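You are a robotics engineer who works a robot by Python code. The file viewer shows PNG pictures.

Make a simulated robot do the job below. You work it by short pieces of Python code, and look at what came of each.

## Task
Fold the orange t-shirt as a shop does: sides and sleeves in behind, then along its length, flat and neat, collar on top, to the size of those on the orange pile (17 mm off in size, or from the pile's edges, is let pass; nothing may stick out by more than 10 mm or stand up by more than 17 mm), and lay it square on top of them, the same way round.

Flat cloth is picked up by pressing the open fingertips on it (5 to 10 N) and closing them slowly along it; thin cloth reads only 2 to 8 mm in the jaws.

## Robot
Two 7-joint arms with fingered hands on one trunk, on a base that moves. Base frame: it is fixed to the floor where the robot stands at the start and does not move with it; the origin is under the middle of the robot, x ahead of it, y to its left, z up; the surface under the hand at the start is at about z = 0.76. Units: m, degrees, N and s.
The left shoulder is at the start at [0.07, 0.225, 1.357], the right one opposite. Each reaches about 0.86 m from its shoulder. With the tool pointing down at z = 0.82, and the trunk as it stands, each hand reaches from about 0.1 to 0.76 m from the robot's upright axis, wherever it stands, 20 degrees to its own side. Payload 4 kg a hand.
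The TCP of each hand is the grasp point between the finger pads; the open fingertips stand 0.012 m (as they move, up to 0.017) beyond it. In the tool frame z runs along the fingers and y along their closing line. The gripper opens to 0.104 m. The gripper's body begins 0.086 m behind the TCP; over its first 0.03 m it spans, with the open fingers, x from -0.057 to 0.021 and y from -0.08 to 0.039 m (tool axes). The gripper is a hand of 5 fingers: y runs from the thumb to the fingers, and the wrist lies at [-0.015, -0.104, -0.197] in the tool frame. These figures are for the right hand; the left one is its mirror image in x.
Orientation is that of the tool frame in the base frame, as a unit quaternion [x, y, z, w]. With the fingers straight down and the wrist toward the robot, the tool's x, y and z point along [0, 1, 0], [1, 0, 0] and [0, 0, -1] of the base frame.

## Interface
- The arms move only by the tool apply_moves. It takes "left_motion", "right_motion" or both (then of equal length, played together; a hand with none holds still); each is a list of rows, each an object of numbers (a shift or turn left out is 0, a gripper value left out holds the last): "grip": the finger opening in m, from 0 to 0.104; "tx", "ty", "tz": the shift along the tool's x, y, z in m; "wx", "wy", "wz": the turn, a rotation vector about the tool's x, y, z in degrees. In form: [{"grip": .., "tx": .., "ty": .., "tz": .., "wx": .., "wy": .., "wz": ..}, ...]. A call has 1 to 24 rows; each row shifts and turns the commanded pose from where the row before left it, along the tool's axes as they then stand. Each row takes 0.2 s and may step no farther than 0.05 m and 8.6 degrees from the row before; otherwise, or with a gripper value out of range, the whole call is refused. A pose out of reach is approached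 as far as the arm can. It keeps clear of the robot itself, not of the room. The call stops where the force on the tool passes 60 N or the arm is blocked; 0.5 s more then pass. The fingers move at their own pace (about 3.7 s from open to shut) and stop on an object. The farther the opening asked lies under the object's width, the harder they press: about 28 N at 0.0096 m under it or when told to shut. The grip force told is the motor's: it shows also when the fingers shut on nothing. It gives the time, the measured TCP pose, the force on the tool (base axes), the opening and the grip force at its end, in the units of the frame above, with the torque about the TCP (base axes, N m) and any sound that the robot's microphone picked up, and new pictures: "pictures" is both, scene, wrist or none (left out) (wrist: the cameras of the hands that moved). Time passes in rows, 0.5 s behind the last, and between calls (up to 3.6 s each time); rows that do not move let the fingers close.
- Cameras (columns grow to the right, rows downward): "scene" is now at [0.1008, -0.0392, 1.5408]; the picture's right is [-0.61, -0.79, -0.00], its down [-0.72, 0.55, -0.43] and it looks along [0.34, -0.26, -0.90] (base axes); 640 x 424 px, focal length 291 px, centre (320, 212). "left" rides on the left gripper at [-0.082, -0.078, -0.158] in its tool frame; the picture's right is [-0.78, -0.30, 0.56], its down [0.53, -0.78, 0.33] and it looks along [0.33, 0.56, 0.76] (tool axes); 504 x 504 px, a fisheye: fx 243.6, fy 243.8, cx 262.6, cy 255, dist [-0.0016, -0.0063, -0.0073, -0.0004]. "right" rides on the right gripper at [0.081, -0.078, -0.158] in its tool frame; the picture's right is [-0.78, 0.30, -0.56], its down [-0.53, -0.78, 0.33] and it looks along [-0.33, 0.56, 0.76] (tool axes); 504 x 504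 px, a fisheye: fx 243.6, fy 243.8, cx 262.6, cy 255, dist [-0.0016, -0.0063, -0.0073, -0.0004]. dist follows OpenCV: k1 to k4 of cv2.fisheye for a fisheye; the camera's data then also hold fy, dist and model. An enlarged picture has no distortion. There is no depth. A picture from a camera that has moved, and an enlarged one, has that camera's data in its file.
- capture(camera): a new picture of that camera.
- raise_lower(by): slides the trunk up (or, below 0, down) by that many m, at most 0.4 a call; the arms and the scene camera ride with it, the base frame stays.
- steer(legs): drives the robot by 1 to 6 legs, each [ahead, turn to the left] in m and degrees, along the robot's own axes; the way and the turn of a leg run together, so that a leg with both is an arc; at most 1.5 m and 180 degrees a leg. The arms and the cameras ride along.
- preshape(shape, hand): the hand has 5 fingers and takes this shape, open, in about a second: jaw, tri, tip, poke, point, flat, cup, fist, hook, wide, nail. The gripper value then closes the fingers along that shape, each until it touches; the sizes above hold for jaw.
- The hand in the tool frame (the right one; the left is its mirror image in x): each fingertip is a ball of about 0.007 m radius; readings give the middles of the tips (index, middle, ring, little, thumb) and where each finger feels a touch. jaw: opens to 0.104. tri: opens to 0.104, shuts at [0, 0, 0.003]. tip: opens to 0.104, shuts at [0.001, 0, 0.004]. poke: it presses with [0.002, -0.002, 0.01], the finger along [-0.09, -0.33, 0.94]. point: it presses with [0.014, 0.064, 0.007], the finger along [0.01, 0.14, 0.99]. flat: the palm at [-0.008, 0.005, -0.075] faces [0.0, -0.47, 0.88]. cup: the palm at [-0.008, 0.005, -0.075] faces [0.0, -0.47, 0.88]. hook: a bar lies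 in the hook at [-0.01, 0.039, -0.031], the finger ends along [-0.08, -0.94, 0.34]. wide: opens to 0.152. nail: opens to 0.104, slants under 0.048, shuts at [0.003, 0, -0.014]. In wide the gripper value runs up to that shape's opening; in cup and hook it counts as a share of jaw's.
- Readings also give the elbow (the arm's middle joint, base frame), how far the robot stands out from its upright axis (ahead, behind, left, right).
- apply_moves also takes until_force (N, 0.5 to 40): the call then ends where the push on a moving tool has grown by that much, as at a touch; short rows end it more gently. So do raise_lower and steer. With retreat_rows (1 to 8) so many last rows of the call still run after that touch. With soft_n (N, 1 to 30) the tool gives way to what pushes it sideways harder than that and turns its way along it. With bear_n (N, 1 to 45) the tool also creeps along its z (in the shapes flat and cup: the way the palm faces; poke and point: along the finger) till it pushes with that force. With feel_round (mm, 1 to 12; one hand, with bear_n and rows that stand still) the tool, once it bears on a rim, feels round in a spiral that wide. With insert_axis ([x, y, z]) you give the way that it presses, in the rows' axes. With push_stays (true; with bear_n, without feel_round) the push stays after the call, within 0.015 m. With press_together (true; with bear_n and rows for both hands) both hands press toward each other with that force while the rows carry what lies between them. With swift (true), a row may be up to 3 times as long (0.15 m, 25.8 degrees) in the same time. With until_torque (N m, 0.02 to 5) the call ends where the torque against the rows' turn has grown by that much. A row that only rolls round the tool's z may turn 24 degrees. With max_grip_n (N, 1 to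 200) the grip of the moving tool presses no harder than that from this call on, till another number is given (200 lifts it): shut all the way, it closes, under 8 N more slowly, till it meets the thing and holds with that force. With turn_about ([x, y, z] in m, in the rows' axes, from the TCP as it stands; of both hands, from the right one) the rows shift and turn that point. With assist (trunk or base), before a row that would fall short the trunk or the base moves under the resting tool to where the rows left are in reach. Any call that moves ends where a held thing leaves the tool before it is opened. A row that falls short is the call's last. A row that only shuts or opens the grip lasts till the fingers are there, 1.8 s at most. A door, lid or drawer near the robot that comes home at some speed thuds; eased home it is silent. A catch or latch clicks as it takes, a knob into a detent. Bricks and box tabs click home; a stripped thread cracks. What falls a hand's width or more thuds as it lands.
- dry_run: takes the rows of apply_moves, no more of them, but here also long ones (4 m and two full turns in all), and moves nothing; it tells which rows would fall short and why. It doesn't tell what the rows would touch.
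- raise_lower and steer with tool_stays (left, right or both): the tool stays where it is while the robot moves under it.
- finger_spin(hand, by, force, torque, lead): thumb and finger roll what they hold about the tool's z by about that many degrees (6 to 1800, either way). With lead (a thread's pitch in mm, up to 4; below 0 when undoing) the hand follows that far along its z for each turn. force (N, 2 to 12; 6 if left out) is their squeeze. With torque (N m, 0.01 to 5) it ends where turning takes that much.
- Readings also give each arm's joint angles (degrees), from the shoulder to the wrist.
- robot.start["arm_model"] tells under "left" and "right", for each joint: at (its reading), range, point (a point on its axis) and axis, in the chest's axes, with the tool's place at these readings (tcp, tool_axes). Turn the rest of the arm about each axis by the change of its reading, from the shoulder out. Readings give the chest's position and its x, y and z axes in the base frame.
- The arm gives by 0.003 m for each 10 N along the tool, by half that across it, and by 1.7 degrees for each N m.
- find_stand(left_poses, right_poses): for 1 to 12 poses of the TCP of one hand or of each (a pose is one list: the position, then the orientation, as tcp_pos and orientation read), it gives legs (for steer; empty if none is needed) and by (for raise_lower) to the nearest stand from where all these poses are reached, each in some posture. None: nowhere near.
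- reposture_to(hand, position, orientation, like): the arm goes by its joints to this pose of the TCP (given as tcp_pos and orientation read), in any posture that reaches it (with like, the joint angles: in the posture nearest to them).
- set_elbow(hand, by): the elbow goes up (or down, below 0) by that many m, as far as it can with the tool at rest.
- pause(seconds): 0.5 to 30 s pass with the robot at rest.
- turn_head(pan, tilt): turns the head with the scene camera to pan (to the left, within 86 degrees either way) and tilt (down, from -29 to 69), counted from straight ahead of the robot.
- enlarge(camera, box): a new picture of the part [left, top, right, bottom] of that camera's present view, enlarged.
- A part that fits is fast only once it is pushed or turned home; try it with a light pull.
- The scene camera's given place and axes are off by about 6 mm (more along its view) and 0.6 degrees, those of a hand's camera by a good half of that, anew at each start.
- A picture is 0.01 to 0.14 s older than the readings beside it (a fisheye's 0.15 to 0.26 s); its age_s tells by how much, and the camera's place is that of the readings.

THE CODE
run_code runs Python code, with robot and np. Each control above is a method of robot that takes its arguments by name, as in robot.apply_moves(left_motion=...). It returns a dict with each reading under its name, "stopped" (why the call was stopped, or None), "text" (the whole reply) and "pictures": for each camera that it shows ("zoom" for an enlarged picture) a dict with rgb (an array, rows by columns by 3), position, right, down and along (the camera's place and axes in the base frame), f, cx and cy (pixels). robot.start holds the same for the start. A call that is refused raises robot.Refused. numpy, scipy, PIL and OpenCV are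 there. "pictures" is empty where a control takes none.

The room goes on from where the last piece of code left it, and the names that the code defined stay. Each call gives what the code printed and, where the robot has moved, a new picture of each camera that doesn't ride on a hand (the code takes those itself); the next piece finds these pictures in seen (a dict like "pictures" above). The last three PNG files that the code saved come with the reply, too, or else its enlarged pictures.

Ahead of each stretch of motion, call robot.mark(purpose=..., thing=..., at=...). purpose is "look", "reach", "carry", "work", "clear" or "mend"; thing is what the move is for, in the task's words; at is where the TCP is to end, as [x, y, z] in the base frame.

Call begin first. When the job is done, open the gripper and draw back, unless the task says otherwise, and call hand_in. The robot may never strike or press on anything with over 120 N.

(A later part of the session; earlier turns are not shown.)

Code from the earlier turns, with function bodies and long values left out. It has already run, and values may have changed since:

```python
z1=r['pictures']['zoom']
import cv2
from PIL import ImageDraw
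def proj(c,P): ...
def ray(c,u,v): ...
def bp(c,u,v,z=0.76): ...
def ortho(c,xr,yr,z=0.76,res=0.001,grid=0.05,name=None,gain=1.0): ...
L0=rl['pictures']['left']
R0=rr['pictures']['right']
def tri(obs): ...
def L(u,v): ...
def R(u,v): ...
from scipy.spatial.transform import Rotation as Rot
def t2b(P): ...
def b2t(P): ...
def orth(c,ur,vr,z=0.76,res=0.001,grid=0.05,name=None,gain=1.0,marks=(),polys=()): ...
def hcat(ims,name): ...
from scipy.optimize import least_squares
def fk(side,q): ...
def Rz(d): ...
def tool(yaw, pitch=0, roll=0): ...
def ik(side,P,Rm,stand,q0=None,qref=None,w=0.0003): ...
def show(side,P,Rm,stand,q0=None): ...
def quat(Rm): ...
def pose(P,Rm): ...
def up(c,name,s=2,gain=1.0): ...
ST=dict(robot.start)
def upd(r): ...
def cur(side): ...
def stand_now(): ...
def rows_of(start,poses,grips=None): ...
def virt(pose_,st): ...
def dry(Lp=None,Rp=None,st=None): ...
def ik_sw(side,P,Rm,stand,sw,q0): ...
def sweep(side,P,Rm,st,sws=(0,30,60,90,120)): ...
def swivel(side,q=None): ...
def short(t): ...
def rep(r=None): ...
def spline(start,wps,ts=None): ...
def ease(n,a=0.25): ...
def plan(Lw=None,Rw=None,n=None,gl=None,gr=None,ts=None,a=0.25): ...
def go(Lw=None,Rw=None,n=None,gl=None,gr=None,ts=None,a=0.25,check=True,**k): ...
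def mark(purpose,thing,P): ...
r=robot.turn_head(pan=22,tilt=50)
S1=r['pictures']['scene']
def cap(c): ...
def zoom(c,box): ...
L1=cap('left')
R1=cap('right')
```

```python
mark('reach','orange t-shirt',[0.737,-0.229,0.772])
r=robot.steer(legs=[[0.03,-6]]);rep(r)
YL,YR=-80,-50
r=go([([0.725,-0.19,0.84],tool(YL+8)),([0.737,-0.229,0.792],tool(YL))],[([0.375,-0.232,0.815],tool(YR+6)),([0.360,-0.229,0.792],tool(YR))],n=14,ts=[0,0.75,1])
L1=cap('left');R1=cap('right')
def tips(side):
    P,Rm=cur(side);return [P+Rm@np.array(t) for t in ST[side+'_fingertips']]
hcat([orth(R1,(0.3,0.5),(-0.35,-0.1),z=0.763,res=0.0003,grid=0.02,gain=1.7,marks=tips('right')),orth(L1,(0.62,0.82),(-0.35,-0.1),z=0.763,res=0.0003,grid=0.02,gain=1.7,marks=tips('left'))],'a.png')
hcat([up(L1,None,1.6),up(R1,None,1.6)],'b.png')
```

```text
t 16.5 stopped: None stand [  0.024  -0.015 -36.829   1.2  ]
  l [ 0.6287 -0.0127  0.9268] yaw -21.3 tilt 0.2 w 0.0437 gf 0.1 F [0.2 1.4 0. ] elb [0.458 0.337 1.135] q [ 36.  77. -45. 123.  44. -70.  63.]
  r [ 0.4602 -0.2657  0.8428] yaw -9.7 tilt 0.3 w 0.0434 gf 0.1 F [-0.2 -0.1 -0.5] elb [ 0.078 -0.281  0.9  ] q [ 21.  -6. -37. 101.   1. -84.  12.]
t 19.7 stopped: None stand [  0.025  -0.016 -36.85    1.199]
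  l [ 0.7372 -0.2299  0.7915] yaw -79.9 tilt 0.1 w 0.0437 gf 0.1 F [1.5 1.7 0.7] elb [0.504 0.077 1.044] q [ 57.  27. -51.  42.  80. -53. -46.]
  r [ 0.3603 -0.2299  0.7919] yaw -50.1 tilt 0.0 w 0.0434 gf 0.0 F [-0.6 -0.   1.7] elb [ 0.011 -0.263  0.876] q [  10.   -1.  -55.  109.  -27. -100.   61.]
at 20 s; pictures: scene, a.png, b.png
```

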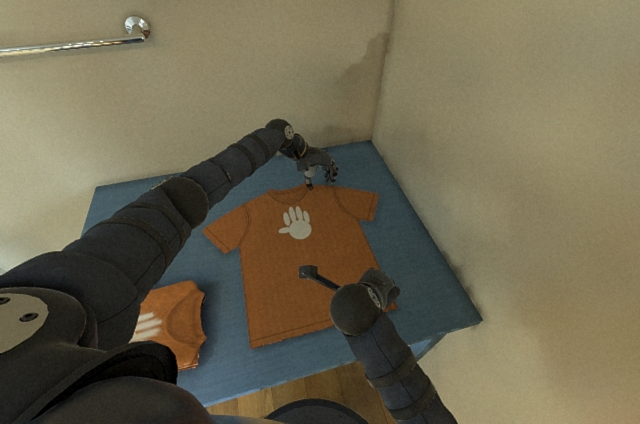

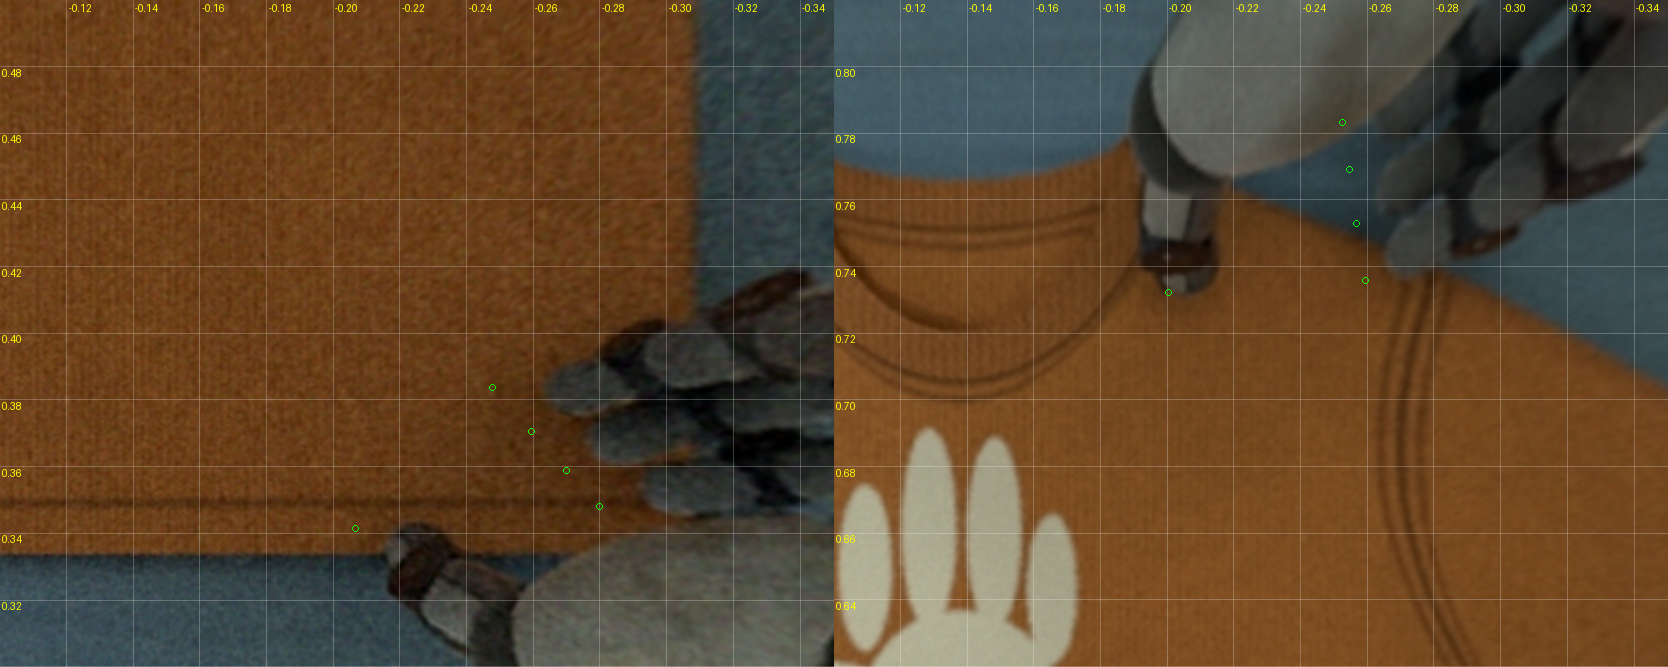

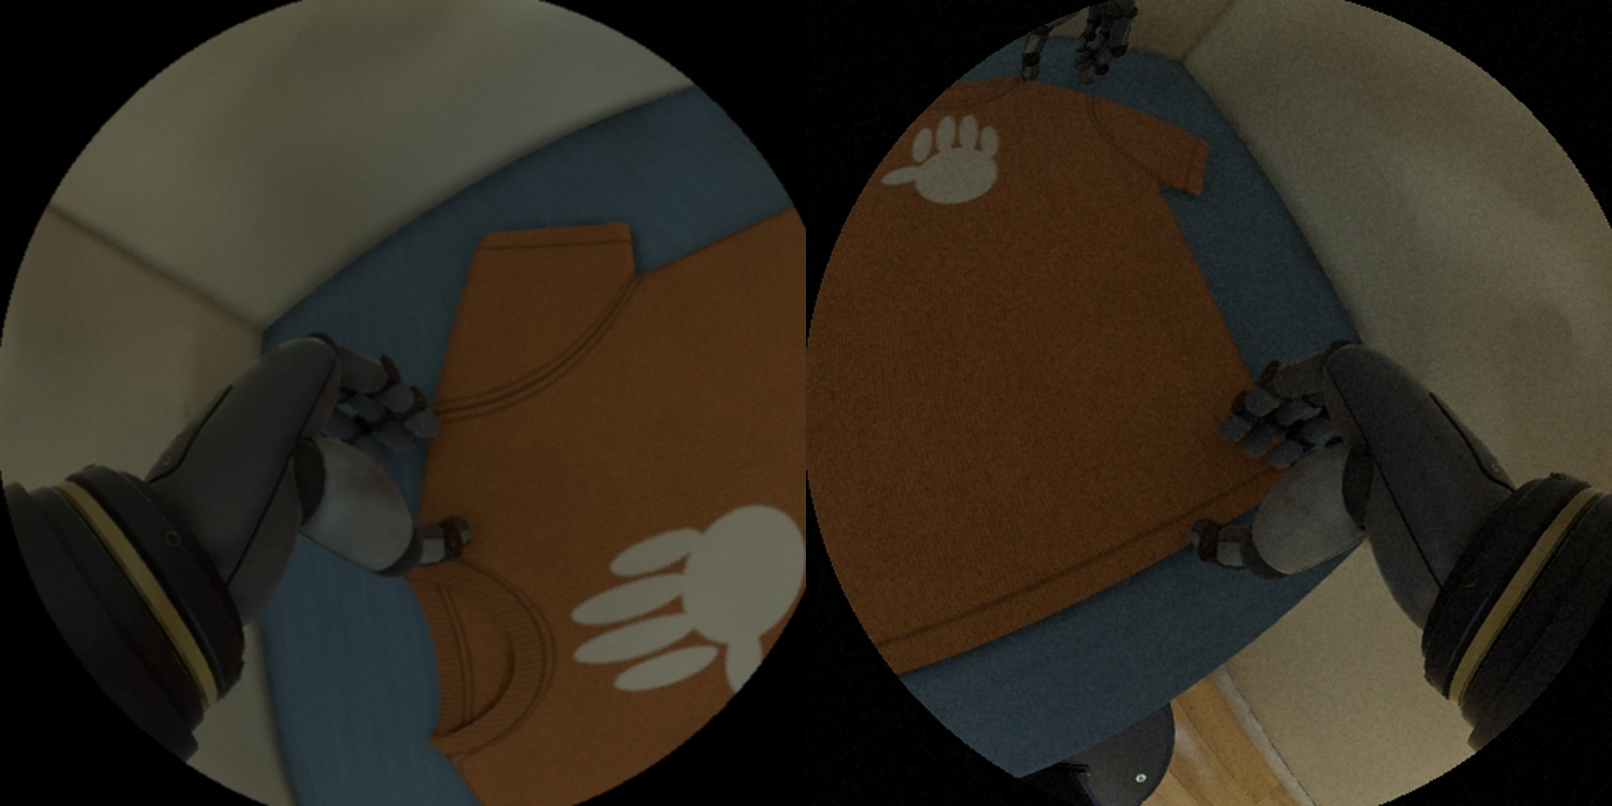

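```python
def overlay(c,pts,s=2,gain=2,rad=0.007):
    I=up(c,None,s,gain);D=ImageDraw.Draw(I)
    for P in pts:
        Pb=t2b(P);uv=(proj(c,Pb)+0.5)*s;rr=rad/np.linalg.norm(Pb-c['position'])*c['f']*s
        D.ellipse([uv[0]-rr,uv[1]-rr,uv[0]+rr,uv[1]+rr],outline=(0,255,0))
    return I
zl1=zoom('left',[200,235,330,365]);zr1=zoom('right',[200,235,330,365])
hcat([overlay(zl1,tips('left'),1.7),overlay(zr1,tips('right'),1.7)],'a.png')
```

```text
at 20 s; pictures: a.png
```

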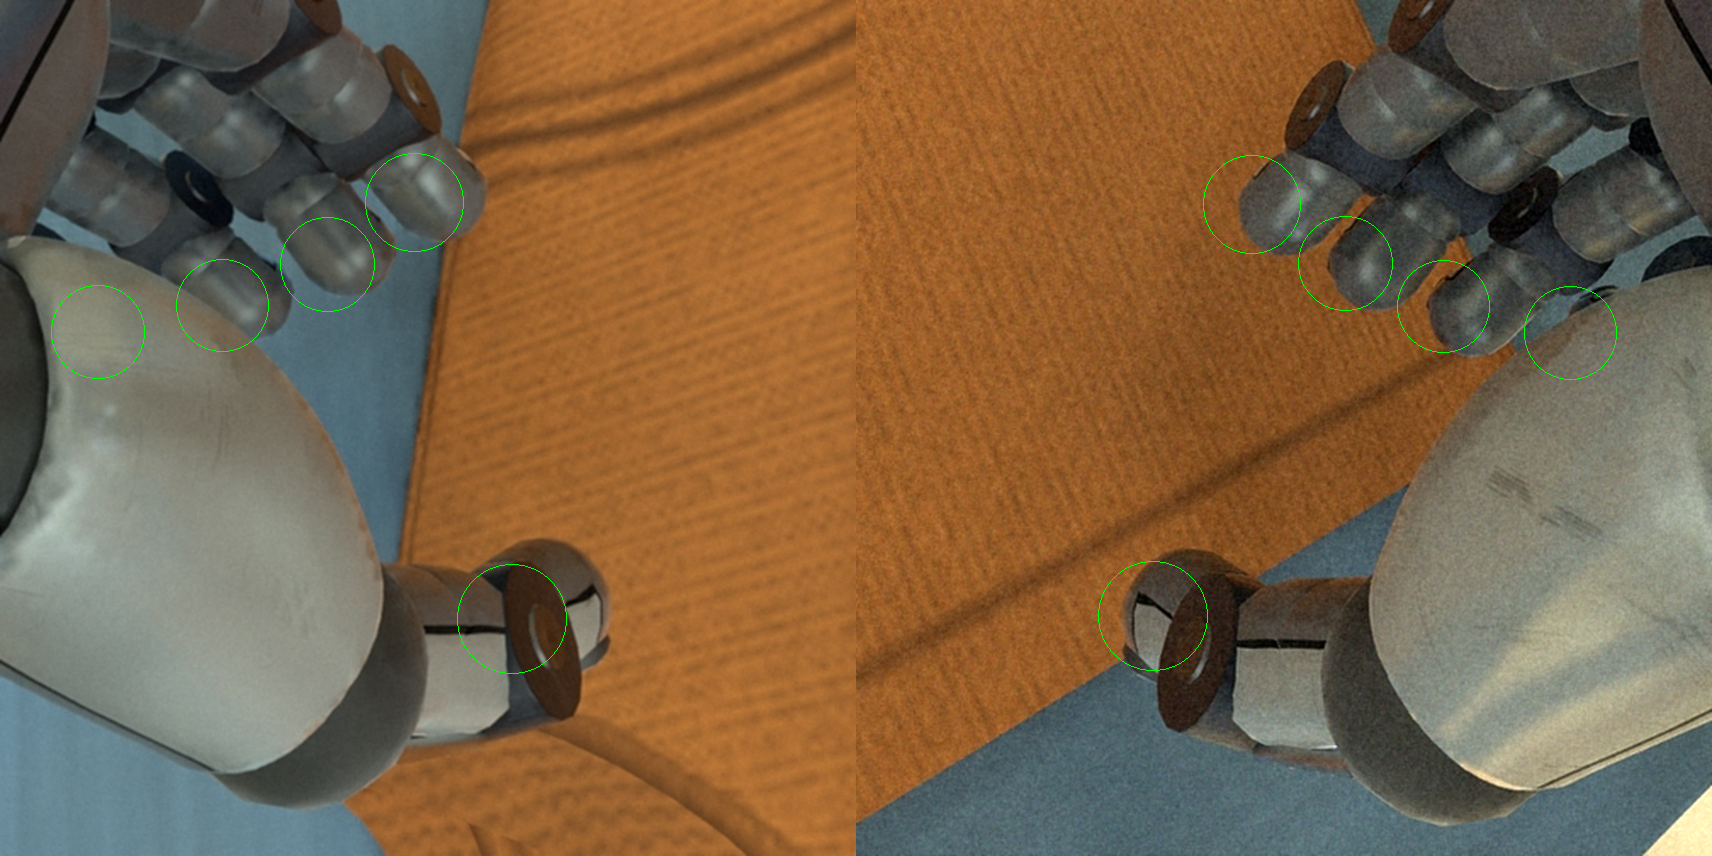

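```python
def feat(I):
    a=np.asarray(I).astype(np.float32)+4;f=np.log(a[...,0]/a[...,2]);return cv2.GaussianBlur(f,(0,0),1.5)
UR,VR,RES=(0.2,1.0),(-0.55,0.5),0.0005
ref=feat(orth(z1,UR,VR,z=0.763,res=RES,grid=0))
F=[(0.342,0.03),(0.343,-0.30),(0.588,0.066),(0.602,0.03),(0.675,0.123),(0.79,-0.082),(0.79,-0.188),(0.678,-0.393),(0.59,-0.338),(0.604,-0.30),(0.622,-0.085),(0.69,-0.125),(0.585,-0.136),(0.67,-0.163)]
S2=cap('scene')
views=[('scene',z1),('scene',S1),('scene',S2),('left',L0),('left',L1),('right',R0),('right',R1)]
obs=[]
for vi,(cn,c) in enumerate(views):
    f=feat(orth(c,UR,VR,z=0.763,res=RES,grid=0));k=0
    for fi,(u,v) in enumerate(F):
        r0=int(round((UR[1]-u)/RES));q0=int(round((VR[1]-v)/RES));h=36;m=30
        T=ref[r0-h:r0+h+1,q0-h:q0+h+1];W=f[r0-h-m:r0+h+m+1,q0-h-m:q0+h+m+1]
        M=cv2.matchTemplate(W,T,cv2.TM_CCOEFF_NORMED);_,mx,_,loc=cv2.minMaxLoc(M)
        if mx>0.93 and 0<loc[0]<2*m and 0<loc[1]<2*m:
            P=t2b([u-(loc[1]-m)*RES,v-(loc[0]-m)*RES,0.763]);obs.append((vi,fi,proj(c,P)));k+=1
    print(cn,k)
tipobs=[('left',zl1,tips('left')[0],(440,188)),('left',zl1,tips('left')[1],(348,246)),('left',zl1,tips('left')[4],(553,596)),
 ('right',zr1,tips('right')[0],(1285-856,205)),('right',zr1,tips('right')[1],(1375-856,263)),('right',zr1,tips('right')[2],(1476-856,309)),('right',zr1,tips('right')[4],(1178-856,605))]
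def corr(c,x):
    B=np.stack([c['right'],c['down'],c['along']],1);d=dict(c)
    d['position']=np.array(c['position'])+B@x[:3];B2=B@Rot.from_rotvec(x[3:]).as_matrix()
    d['right'],d['down'],d['along']=B2.T;return d
idx={'scene':0,'left':1,'right':2}
def res_(x):
    X=x[:18].reshape(3,6);zs=x[18];FP=x[19:].reshape(-1,2);out=[]
    cs=[corr(c,X[idx[cn]]) for cn,c in views]
    for vi,fi,uv in obs:
        P=t2b([*FP[fi],zs]);c=cs[vi];out+=list((proj(c,P)-uv)/c['f']/0.003)
    for cn,c,P,uv in tipobs:
        out+=list((proj(corr(c,X[idx[cn]]),t2b(P))-(np.array(uv)/1.7-0.5))/c['f']/0.007)
    out+=list(X[0]/[.005,.005,.008,.01,.01,.01])+list((X[1:]/[.003,.003,.004,.006,.006,.006]).ravel())+[(zs-0.763)/0.004]
    return np.array(out)
s=least_squares(res_,np.r_[np.zeros(18),0.763,np.array(F).ravel()],loss='soft_l1')
CX=s.x[:18].reshape(3,6);print(CX*[1e3,1e3,1e3,57.3,57.3,57.3],s.x[18],np.sqrt(np.mean(s.fun**2)));print(s.x[19:].reshape(-1,2)-F)
def cap(c):return corr(robot.capture(camera=c)['pictures'][c],CX[idx[c]])
def zoom(c,box):return corr(robot.enlarge(camera=c,box=[int(b) for b in box])['pictures']['zoom'],CX[idx[c]])
ZS=s.x[18]
hcat([orth(corr(R1,CX[2]),(0.3,0.5),(-0.35,-0.1),z=ZS,res=0.0003,grid=0.02,gain=1.7,marks=tips('right')),orth(corr(L1,CX[1]),(0.62,0.82),(-0.35,-0.1),z=ZS,res=0.0003,grid=0.02,gain=1.7,marks=tips('left'))],'a.png')
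```

```text
scene 14
scene 11
scene 12
left 10
left 6
right 14
right 8
[[ 3.1845  1.4704 -8.8012 -0.2356  0.0622 -0.0096]
 [-3.1996  1.3642  0.0559 -0.3333  0.0566 -0.0589]
 [-3.924   0.3487 -1.9486  0.0994  0.0159 -0.1607]] 0.7658461477052673 0.3876031369509391
[[-0.008  -0.002 ]
 [-0.008  -0.0025]
 [-0.0072 -0.0009]
 [-0.0066 -0.0017]
 [-0.0074 -0.0012]
 [-0.0073 -0.0018]
 [-0.0084 -0.0012]
 [-0.0078 -0.0012]
 [-0.0076 -0.0026]
 [-0.0067 -0.001 ]
 [-0.0079 -0.0013]
 [-0.0077 -0.0013]
 [-0.0082 -0.0012]
 [-0.0075 -0.0016]]
at 20 s; pictures: a.png
```

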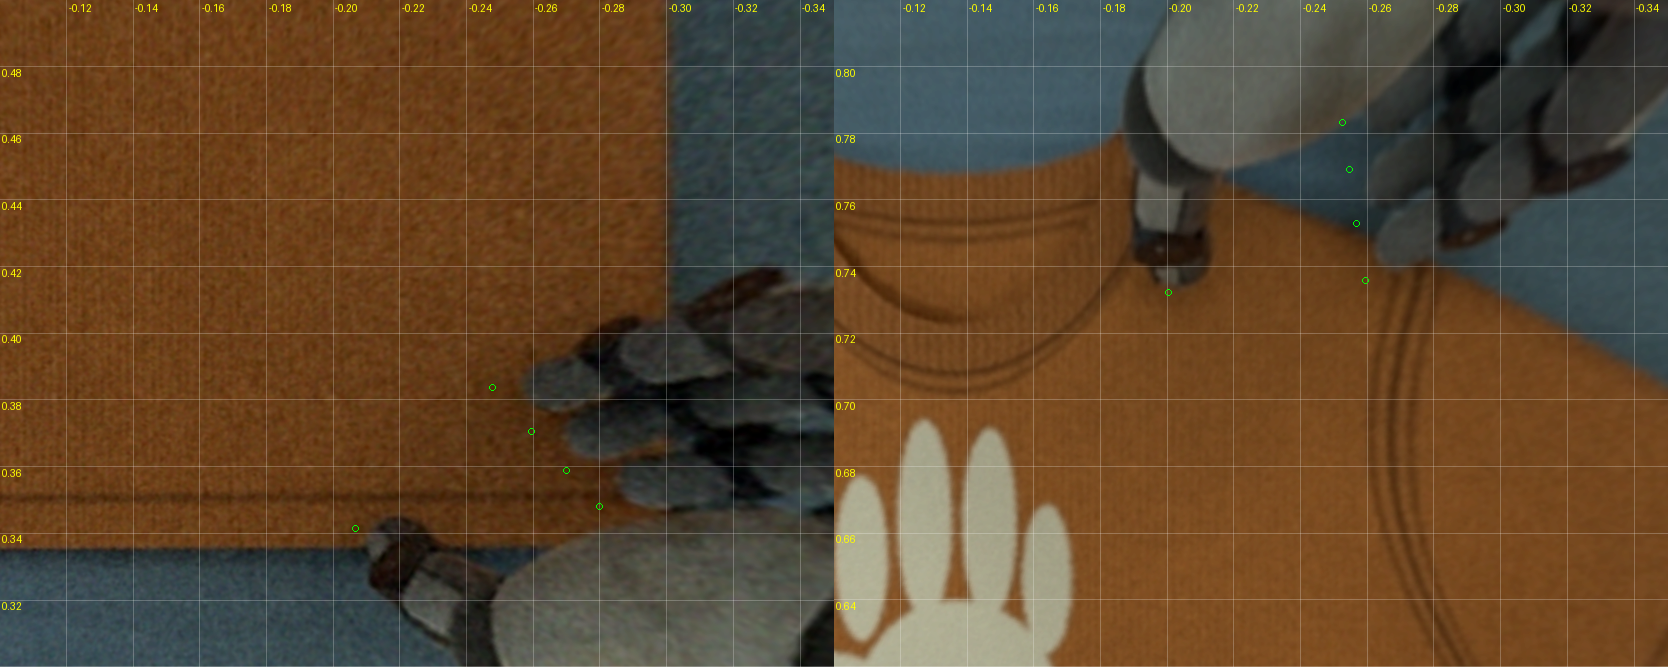

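```python
mark('reach','orange t-shirt',[0.731,-0.2245,0.774])
r=go([([0.731,-0.2245,0.779],tool(YL,1.5))],[([0.365,-0.2245,0.779],tool(YR,1.5))],n=3)
rows=[dict(grip=0.044)]*5+[dict(grip=float(g)) for g in np.linspace(0.040,0,11)]+[dict(grip=0.0)]*2
r=robot.apply_moves(left_motion=rows,right_motion=rows,bear_n=7);rep(r);print(r['text'])
def hands(name='b.png',box=[170,200,370,400],gain=1.7):
    a=zoom('left',box);b=zoom('right',[box[0]-10,box[1],box[2]-10,box[3]]);hcat([up(a,None,1.6,gain),up(b,None,1.6,gain)],name);return a,b
hands()
```

```text
t 20.7 stopped: None stand [  0.025  -0.017 -36.85    1.199]
  l [ 0.7312 -0.2236  0.7783] yaw -79.9 tilt 1.4 w 0.0437 gf 0.1 F [1.8 0.9 0.7] elb [0.499 0.089 1.033] q [ 54.  29. -50.  45.  81. -51. -47.]
  r [ 0.3647 -0.2243  0.7787] yaw -50.1 tilt 1.1 w 0.0434 gf 0.1 F [-2.  -0.8  1.8] elb [ 0.009 -0.259  0.876] q [  9.  -1. -56. 107. -29. -97.  63.]
t 27.2 stopped: None stand [  0.023  -0.016 -36.85    1.199]
  l [ 0.7312 -0.2246  0.7727] yaw -79.9 tilt 1.7 w 0.007 gf 27.4 F [0.5 1.5 6.6] elb [0.498 0.085 1.032] q [ 53.  28. -49.  43.  82. -51. -49.]
  r [ 0.3649 -0.2245  0.7722] yaw -50.1 tilt 1.7 w 0.005 gf 27.9 F [-0.5 -1.8  8.6] elb [ 0.006 -0.258  0.875] q [  9.  -1. -56. 106. -29. -95.  64.]
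time_s: 27.2
left_tcp_pos: [0.6111, -0.4601, 0.7727]
left_orientation: [0.996, -0.085, -0.002, 0.015]
left_wrist_force: [1.0, 1.2, 6.6]
left_mean force: [1.09, 0.09, 6.16]
left_torque: [0.15, -0.07, 0.24]
left_width: 0.007
left_finger_force: 27.4
left_shape: jaw
left_fingertips: [[-0.0068, 0.0119, 0.0036], [0.0117, 0.0097, 0.0032], [0.0279, 0.007, 0.0003], [0.0418, 0.0083, -0.0122], [-0.0019, -0.0015, 0.0]]
left_joint angles: [53.4, 27.6, -49.4, 42.8, 81.9, -50.9, -48.7]
left_elbow: [0.497, -0.09, 1.032]
right_tcp_pos: [0.2667, -0.3353, 0.7722]
right_orientation: [0.985, 0.174, 0.006, 0.014]
right_wrist_force: [-1.1, -1.5, 8.6]
right_mean force: [-0.37, -0.03, 5.91]
right_torque: [-0.2, -0.06, 0.03]
right_width: 0.005
right_finger_force: 27.9
right_shape: jaw
right_fingertips: [[0.0069, 0.0101, 0.0041], [-0.0107, 0.0089, 0.0025], [-0.0272, 0.0069, 0.0005], [-0.0438, 0.0092, -0.0121], [0.0002, 0.0029, -0.0022]]
right_joint angles: [8.6, -0.6, -56.3, 105.5, -29.1, -95.2, 63.5]
right_elbow: [-0.082, -0.245, 0.875]
left joints allow a turn about the tool's z of: [10.0, -120.0]
right joints allow a turn about the tool's z of: [10.0, -270.0]
trunk travel left (down, up): [-0.695, 0.245]
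robot x, y, heading: [0.0165, -0.0226, -56.9]
stands out: [0.75, 0.27, 0.44, 0.31]
chest position: [0.0163, -0.023, 1.1994]
chest axes: [[0.5483, -0.8363, 0.0014], [0.8363, 0.5483, 0.0006], [-0.0012, 0.0009, 1.0]]
head pan, tilt: [21.9, 50.0]
at 27 s; pictures: scene, b.png
```

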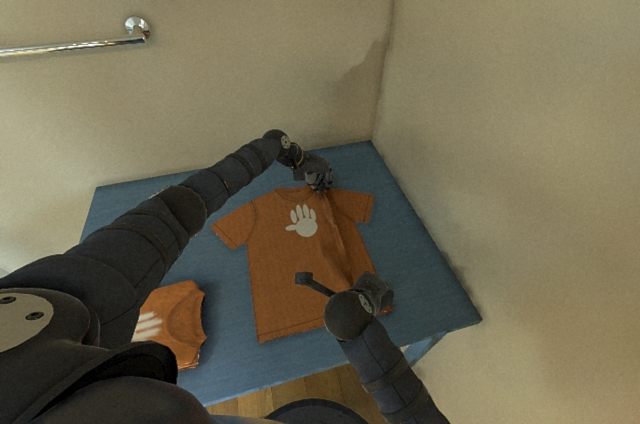

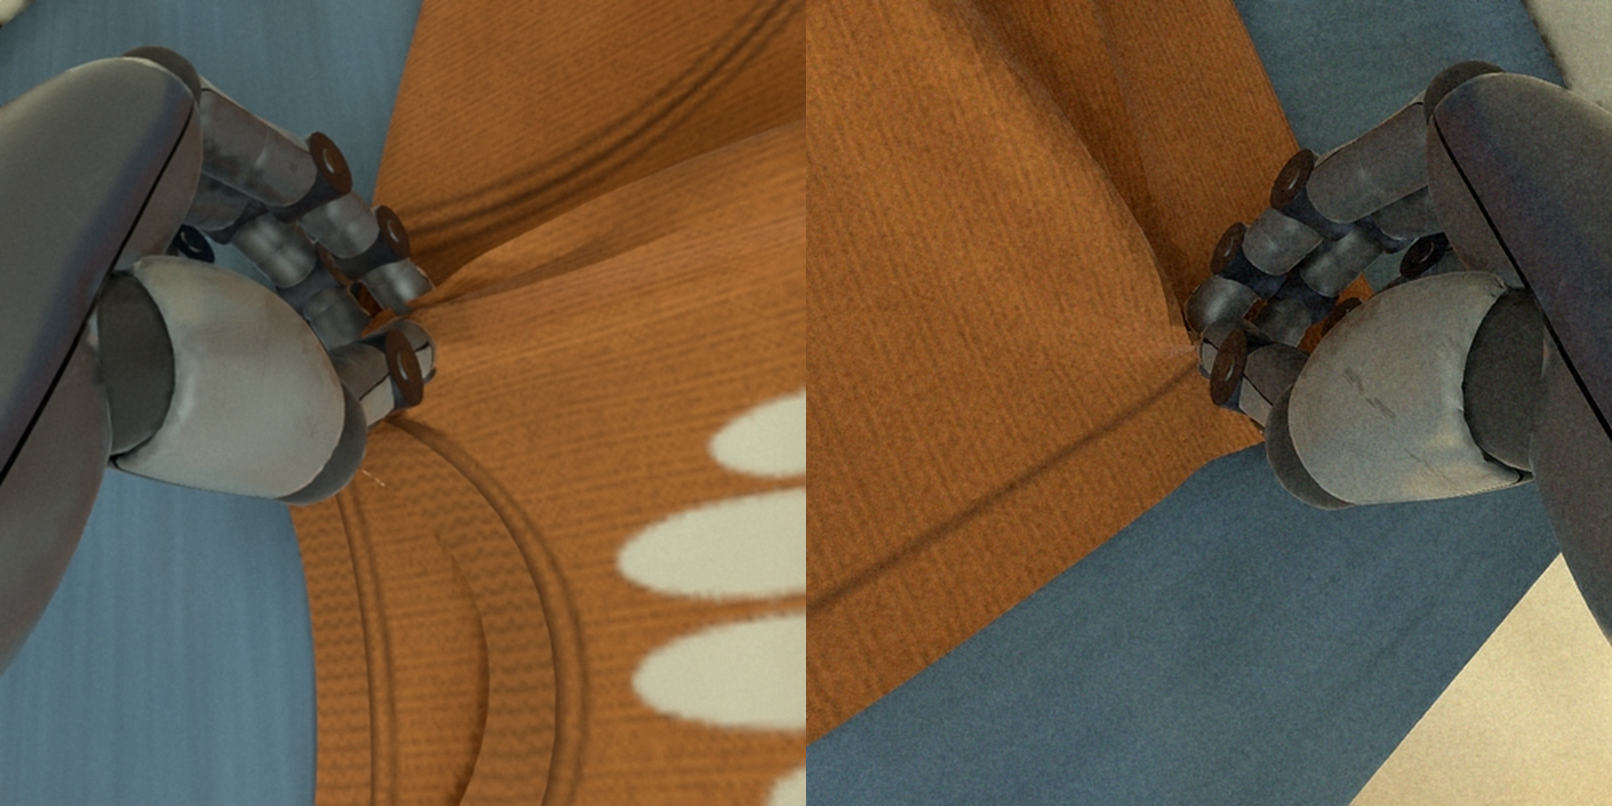

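```python
mark('work','orange t-shirt',[0.335,-0.335,0.785])
r=go([([0.731,-0.219,0.85],tool(YL))],[([0.365,-0.219,0.85],tool(YR))],n=7)
L2=cap('left');R2=cap('right');hcat([up(L2,None,1.6,1.5),up(R2,None,1.6,1.5)],'b.png')
up(zoom('scene',[200,150,440,370]),'a.png',2,1.4)
```

```text
t 29.4 stopped: None stand [  0.025  -0.016 -36.85    1.2  ]
  l [ 0.7304 -0.2193  0.8458] yaw -80.2 tilt 0.4 w 0.0028 gf 28.3 F [-0.2  1.   0.5] elb [0.514 0.111 1.057] q [ 57.  34. -51.  56.  78. -58. -36.]
  r [ 0.3662 -0.2192  0.846 ] yaw -50.0 tilt 0.8 w 0.0031 gf 27.9 F [-0.1 -0.1 -1.7] elb [ 0.058 -0.29   0.893] q [  20.   -2.  -60.  113.  -20. -112.   64.]
at 30 s; pictures: scene, b.png, a.png
```

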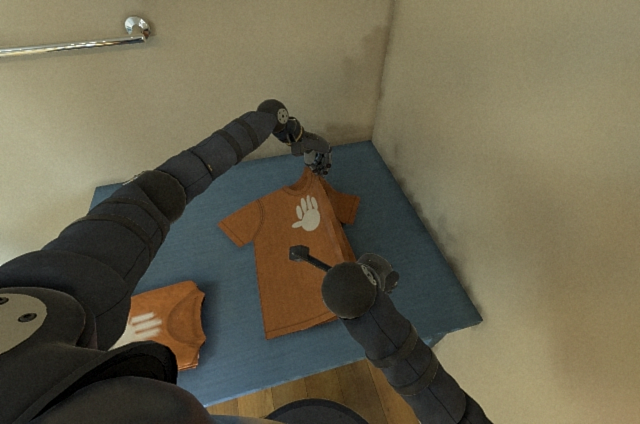

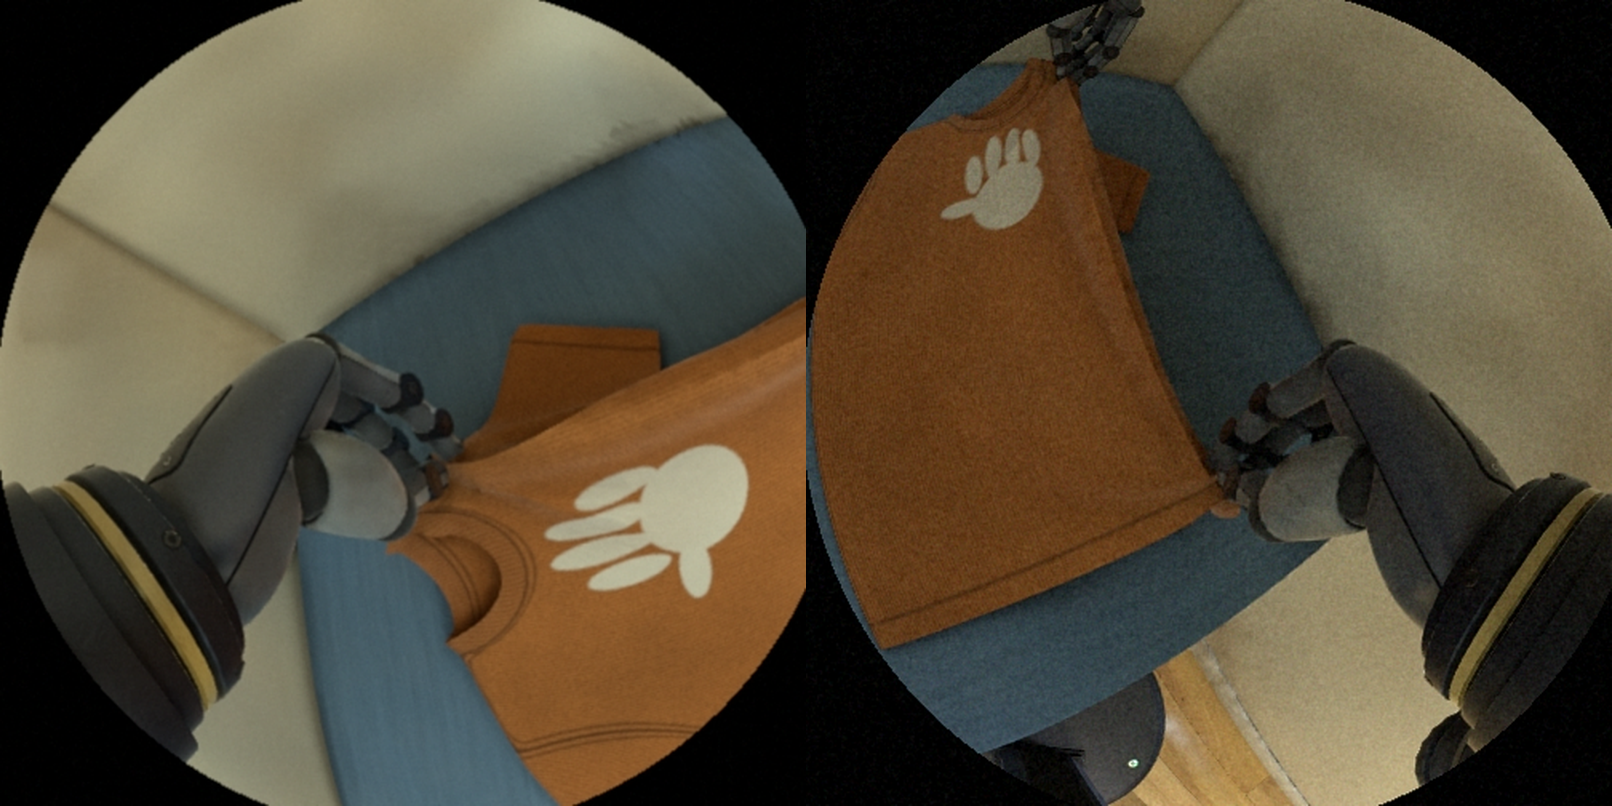

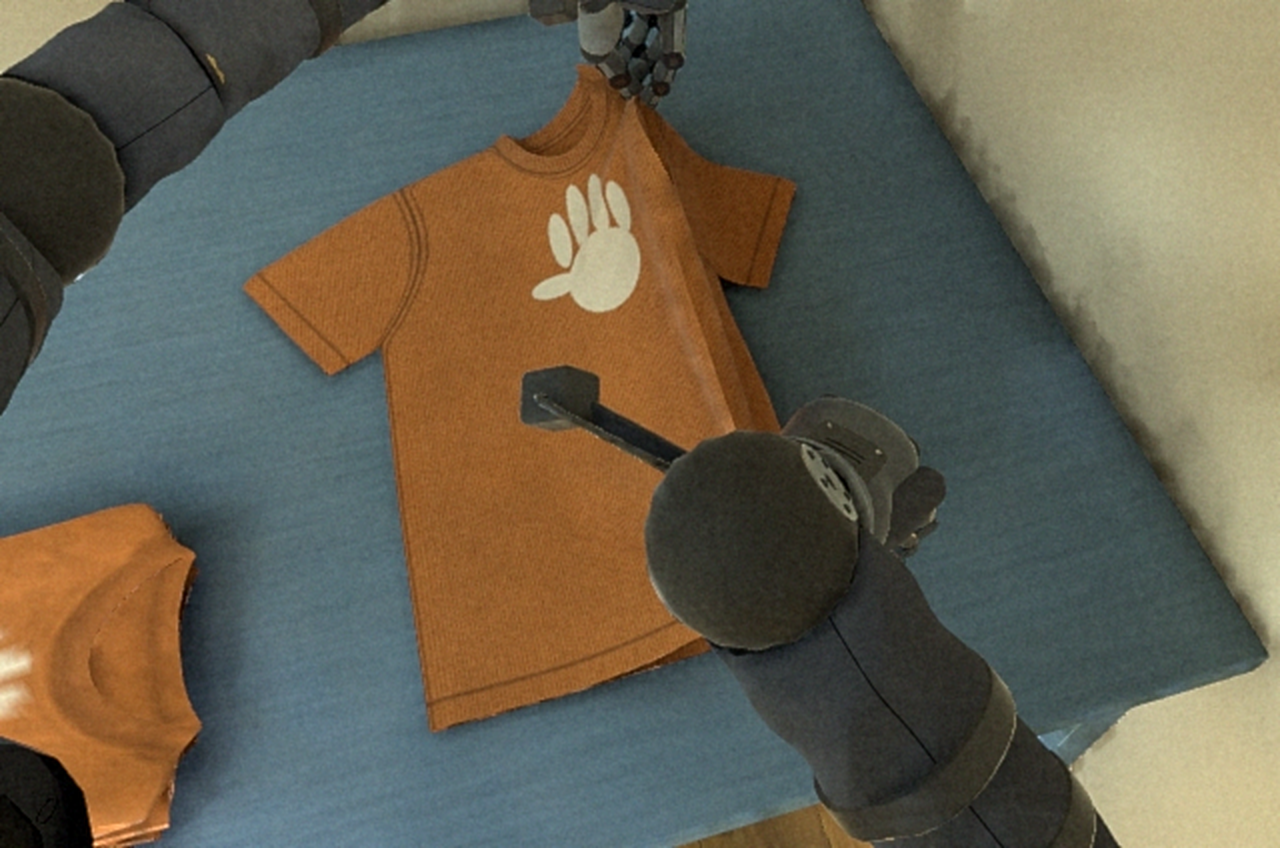

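```python
a=zoom('right',[190,270,300,380]);b=zoom('scene',[280,280,386,350])
up(a,'a.png',2,2.0);up(b,'b.png',2,1.6)
a=zoom('left',[220,250,340,400]);up(a,'c.png',2,1.6)
print(ST['left_fingertips'],ST['right_fingertips'])
```

```text
[[-0.0129, 0.0075, 0.0032], [0.0125, 0.0108, 0.0035], [0.0283, 0.0034, 0.0005], [0.0436, 0.0067, -0.0124], [-0.0014, -0.0001, -0.0001]] [[0.0059, 0.0099, 0.004], [-0.0115, 0.0091, 0.0034], [-0.0272, 0.0046, 0.0002], [-0.0432, 0.006, -0.0124], [-0.0018, 0.0033, -0.0008]]
at 30 s; pictures: a.png, b.png, c.png
```

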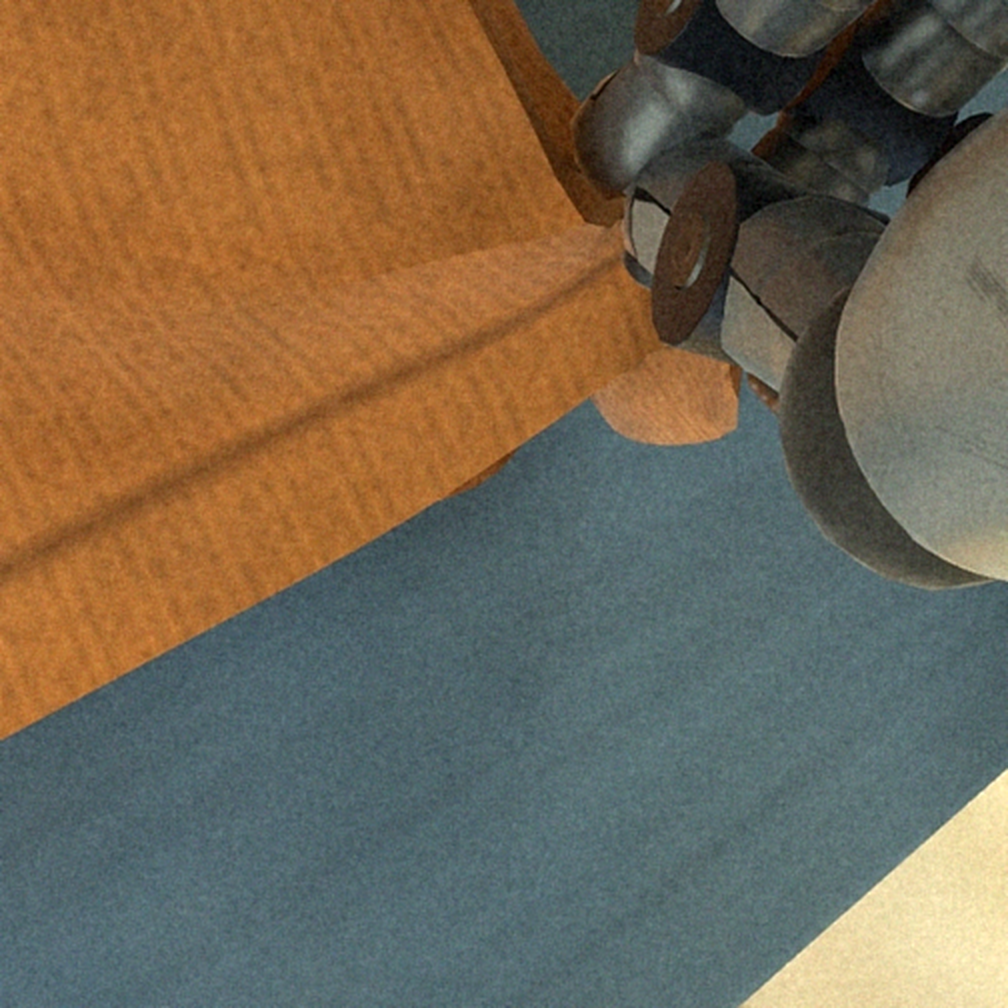

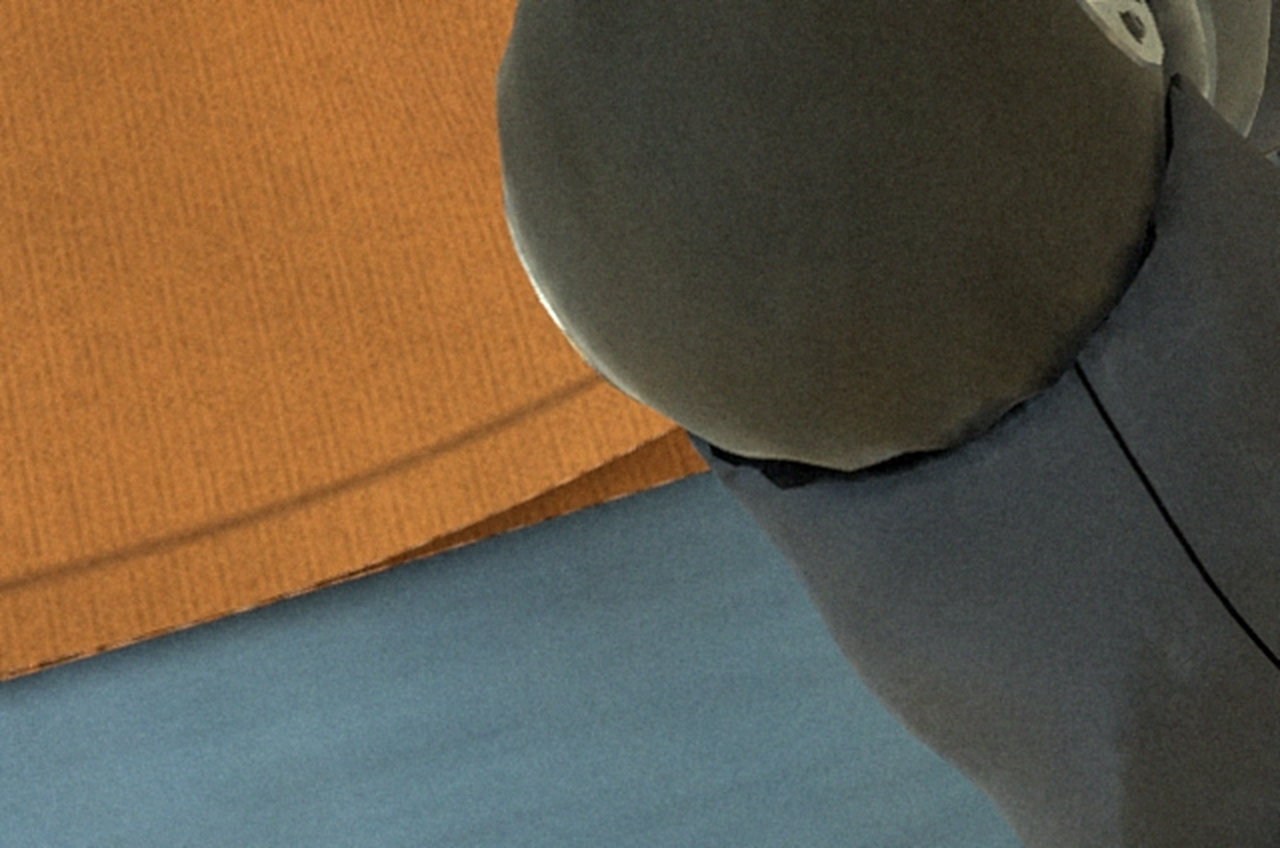

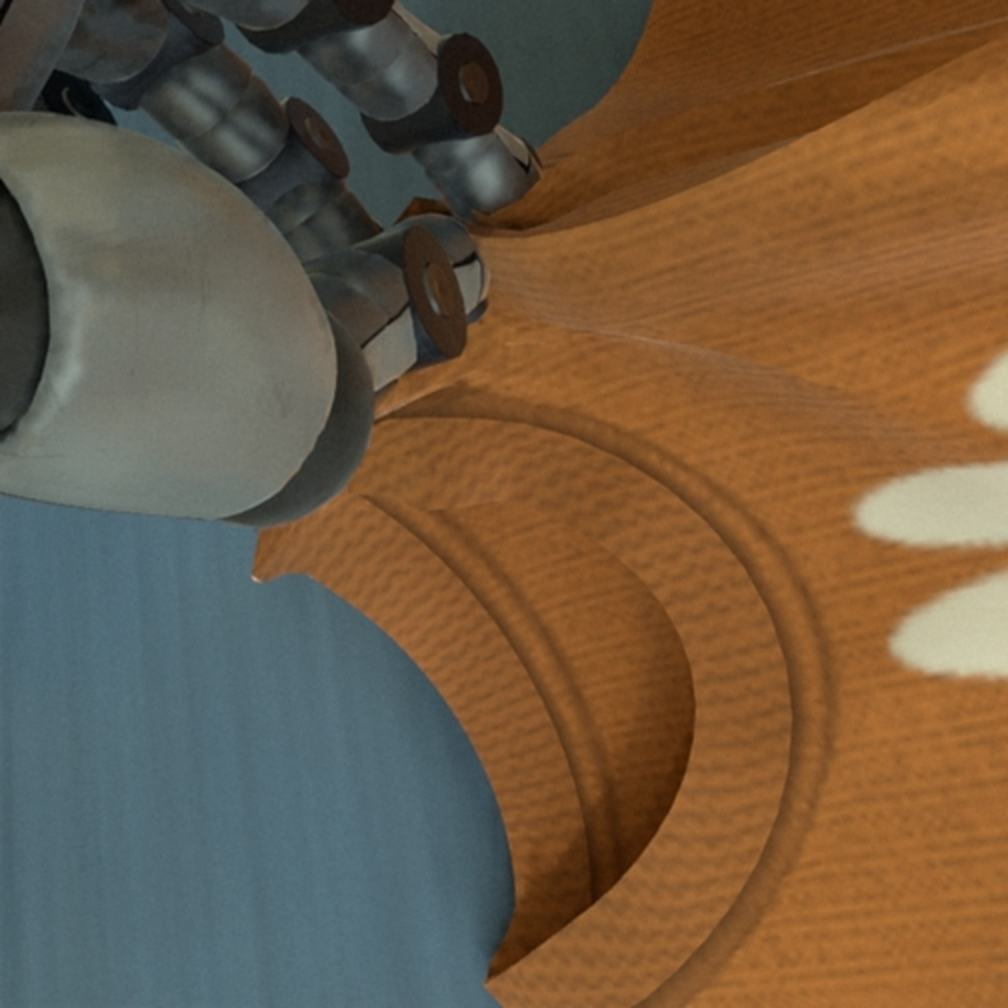

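```python
def bpt(c,u,v,z=0.764):return b2t(bp(c,u,v,z))
def bpu(c,u,v,uu):
    d=b2t(ray(c,u,v));o=b2t(c['position']);return o+d*(uu-o[0])/d[0]
for uv in[(0,682),(200,622),(400,558),(560,515),(708,472)]:print('back',bpt(b,uv[0]/2,uv[1]/2))
for uv in[(400,555),(560,488),(685,427)]:print('front',bpt(b,uv[0]/2,uv[1]/2),bpu(b,uv[0]/2,uv[1]/2,0.337))
a=zoom('right',[190,270,300,380])
for uv in[(0,740),(250,610),(450,495),(510,458),(590,400)]:print('R',bpt(a,uv[0]/2,uv[1]/2),bpu(a,uv[0]/2,uv[1]/2,0.337))
c=zoom('scene',[320,220,426,330]);up(c,'a.png',2,1.6)
c=zoom('right',[180,80,330,330]);up(c,'b.png',2,2)
```

```text
back [ 0.3426 -0.0366  0.764 ]
back [ 0.3436 -0.0727  0.764 ]
back [ 0.3452 -0.1098  0.764 ]
back [ 0.3452 -0.1397  0.764 ]
back [ 0.3457 -0.1679  0.764 ]
front [ 0.3457 -0.1099  0.764 ] [ 0.337  -0.1082  0.7908]
front [ 0.3498 -0.141   0.764 ] [ 0.337  -0.1367  0.8026]
front [ 0.3546 -0.1663  0.764 ] [ 0.337  -0.1584  0.8159]
R [ 0.342 -0.165  0.764] [ 0.337  -0.1729  0.7332]
R [ 0.3408 -0.1972  0.764 ] [ 0.337  -0.2061  0.7411]
R [ 0.341  -0.2283  0.764 ] [ 0.337  -0.2408  0.74  ]
R [ 0.3413 -0.2389  0.764 ] [ 0.337  -0.2537  0.7376]
R [ 0.3429 -0.2543  0.764 ] [ 0.337  -0.2778  0.7267]
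at 30 s; pictures: a.png, b.png
```

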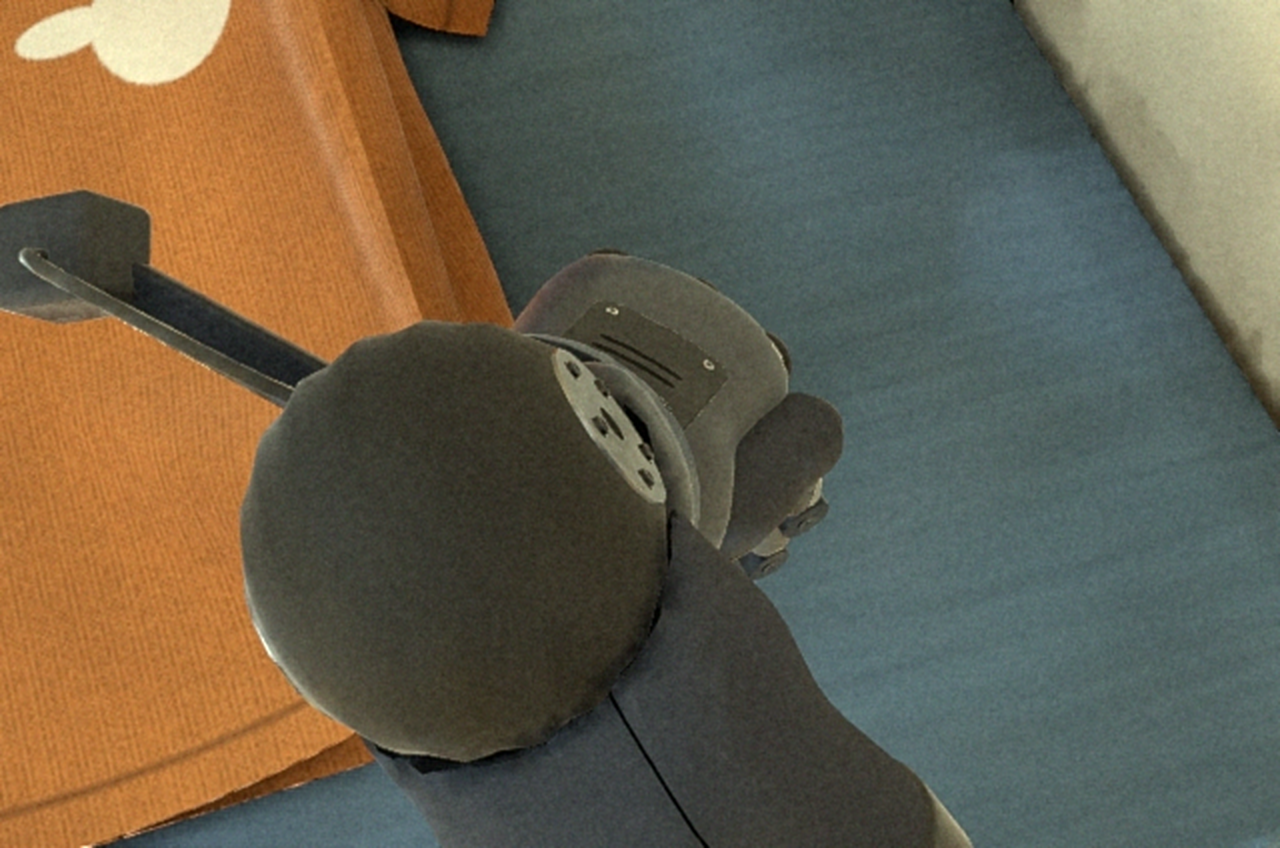

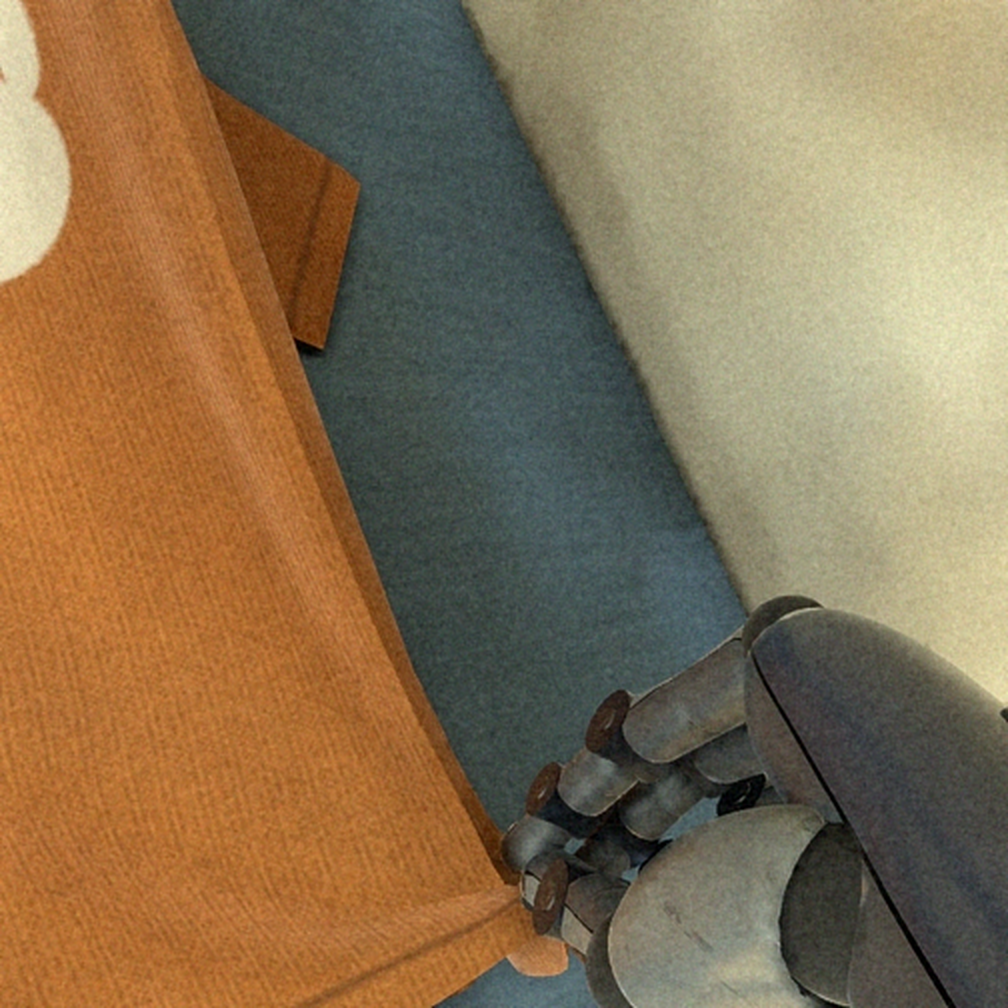

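```python
r=robot.raise_lower(by=0.12);rep(r)
L2=cap('left');R2=cap('right');hcat([up(L2,None,1.6,1.5),up(R2,None,1.6,1.5)],'b.png')
up(zoom('scene',[220,130,440,350]),'a.png',2,1.4)
```

```text
t 31.6 stopped: None stand [  0.025  -0.017 -36.85    1.32 ]
  l [ 0.7307 -0.2195  0.9647] yaw -80.2 tilt 0.4 w 0.0028 gf 27.9 F [0.8 1.7 1.1] elb [0.513 0.11  1.177] q [ 57.  34. -51.  56.  78. -58. -37.]
  r [ 0.366  -0.2193  0.9644] yaw -50.0 tilt 0.8 w 0.0031 gf 28.3 F [-0.9 -0.  -0.2] elb [ 0.057 -0.289  1.013] q [  19.   -2.  -60.  113.  -20. -112.   64.]
at 32 s; pictures: scene, b.png, a.png
```

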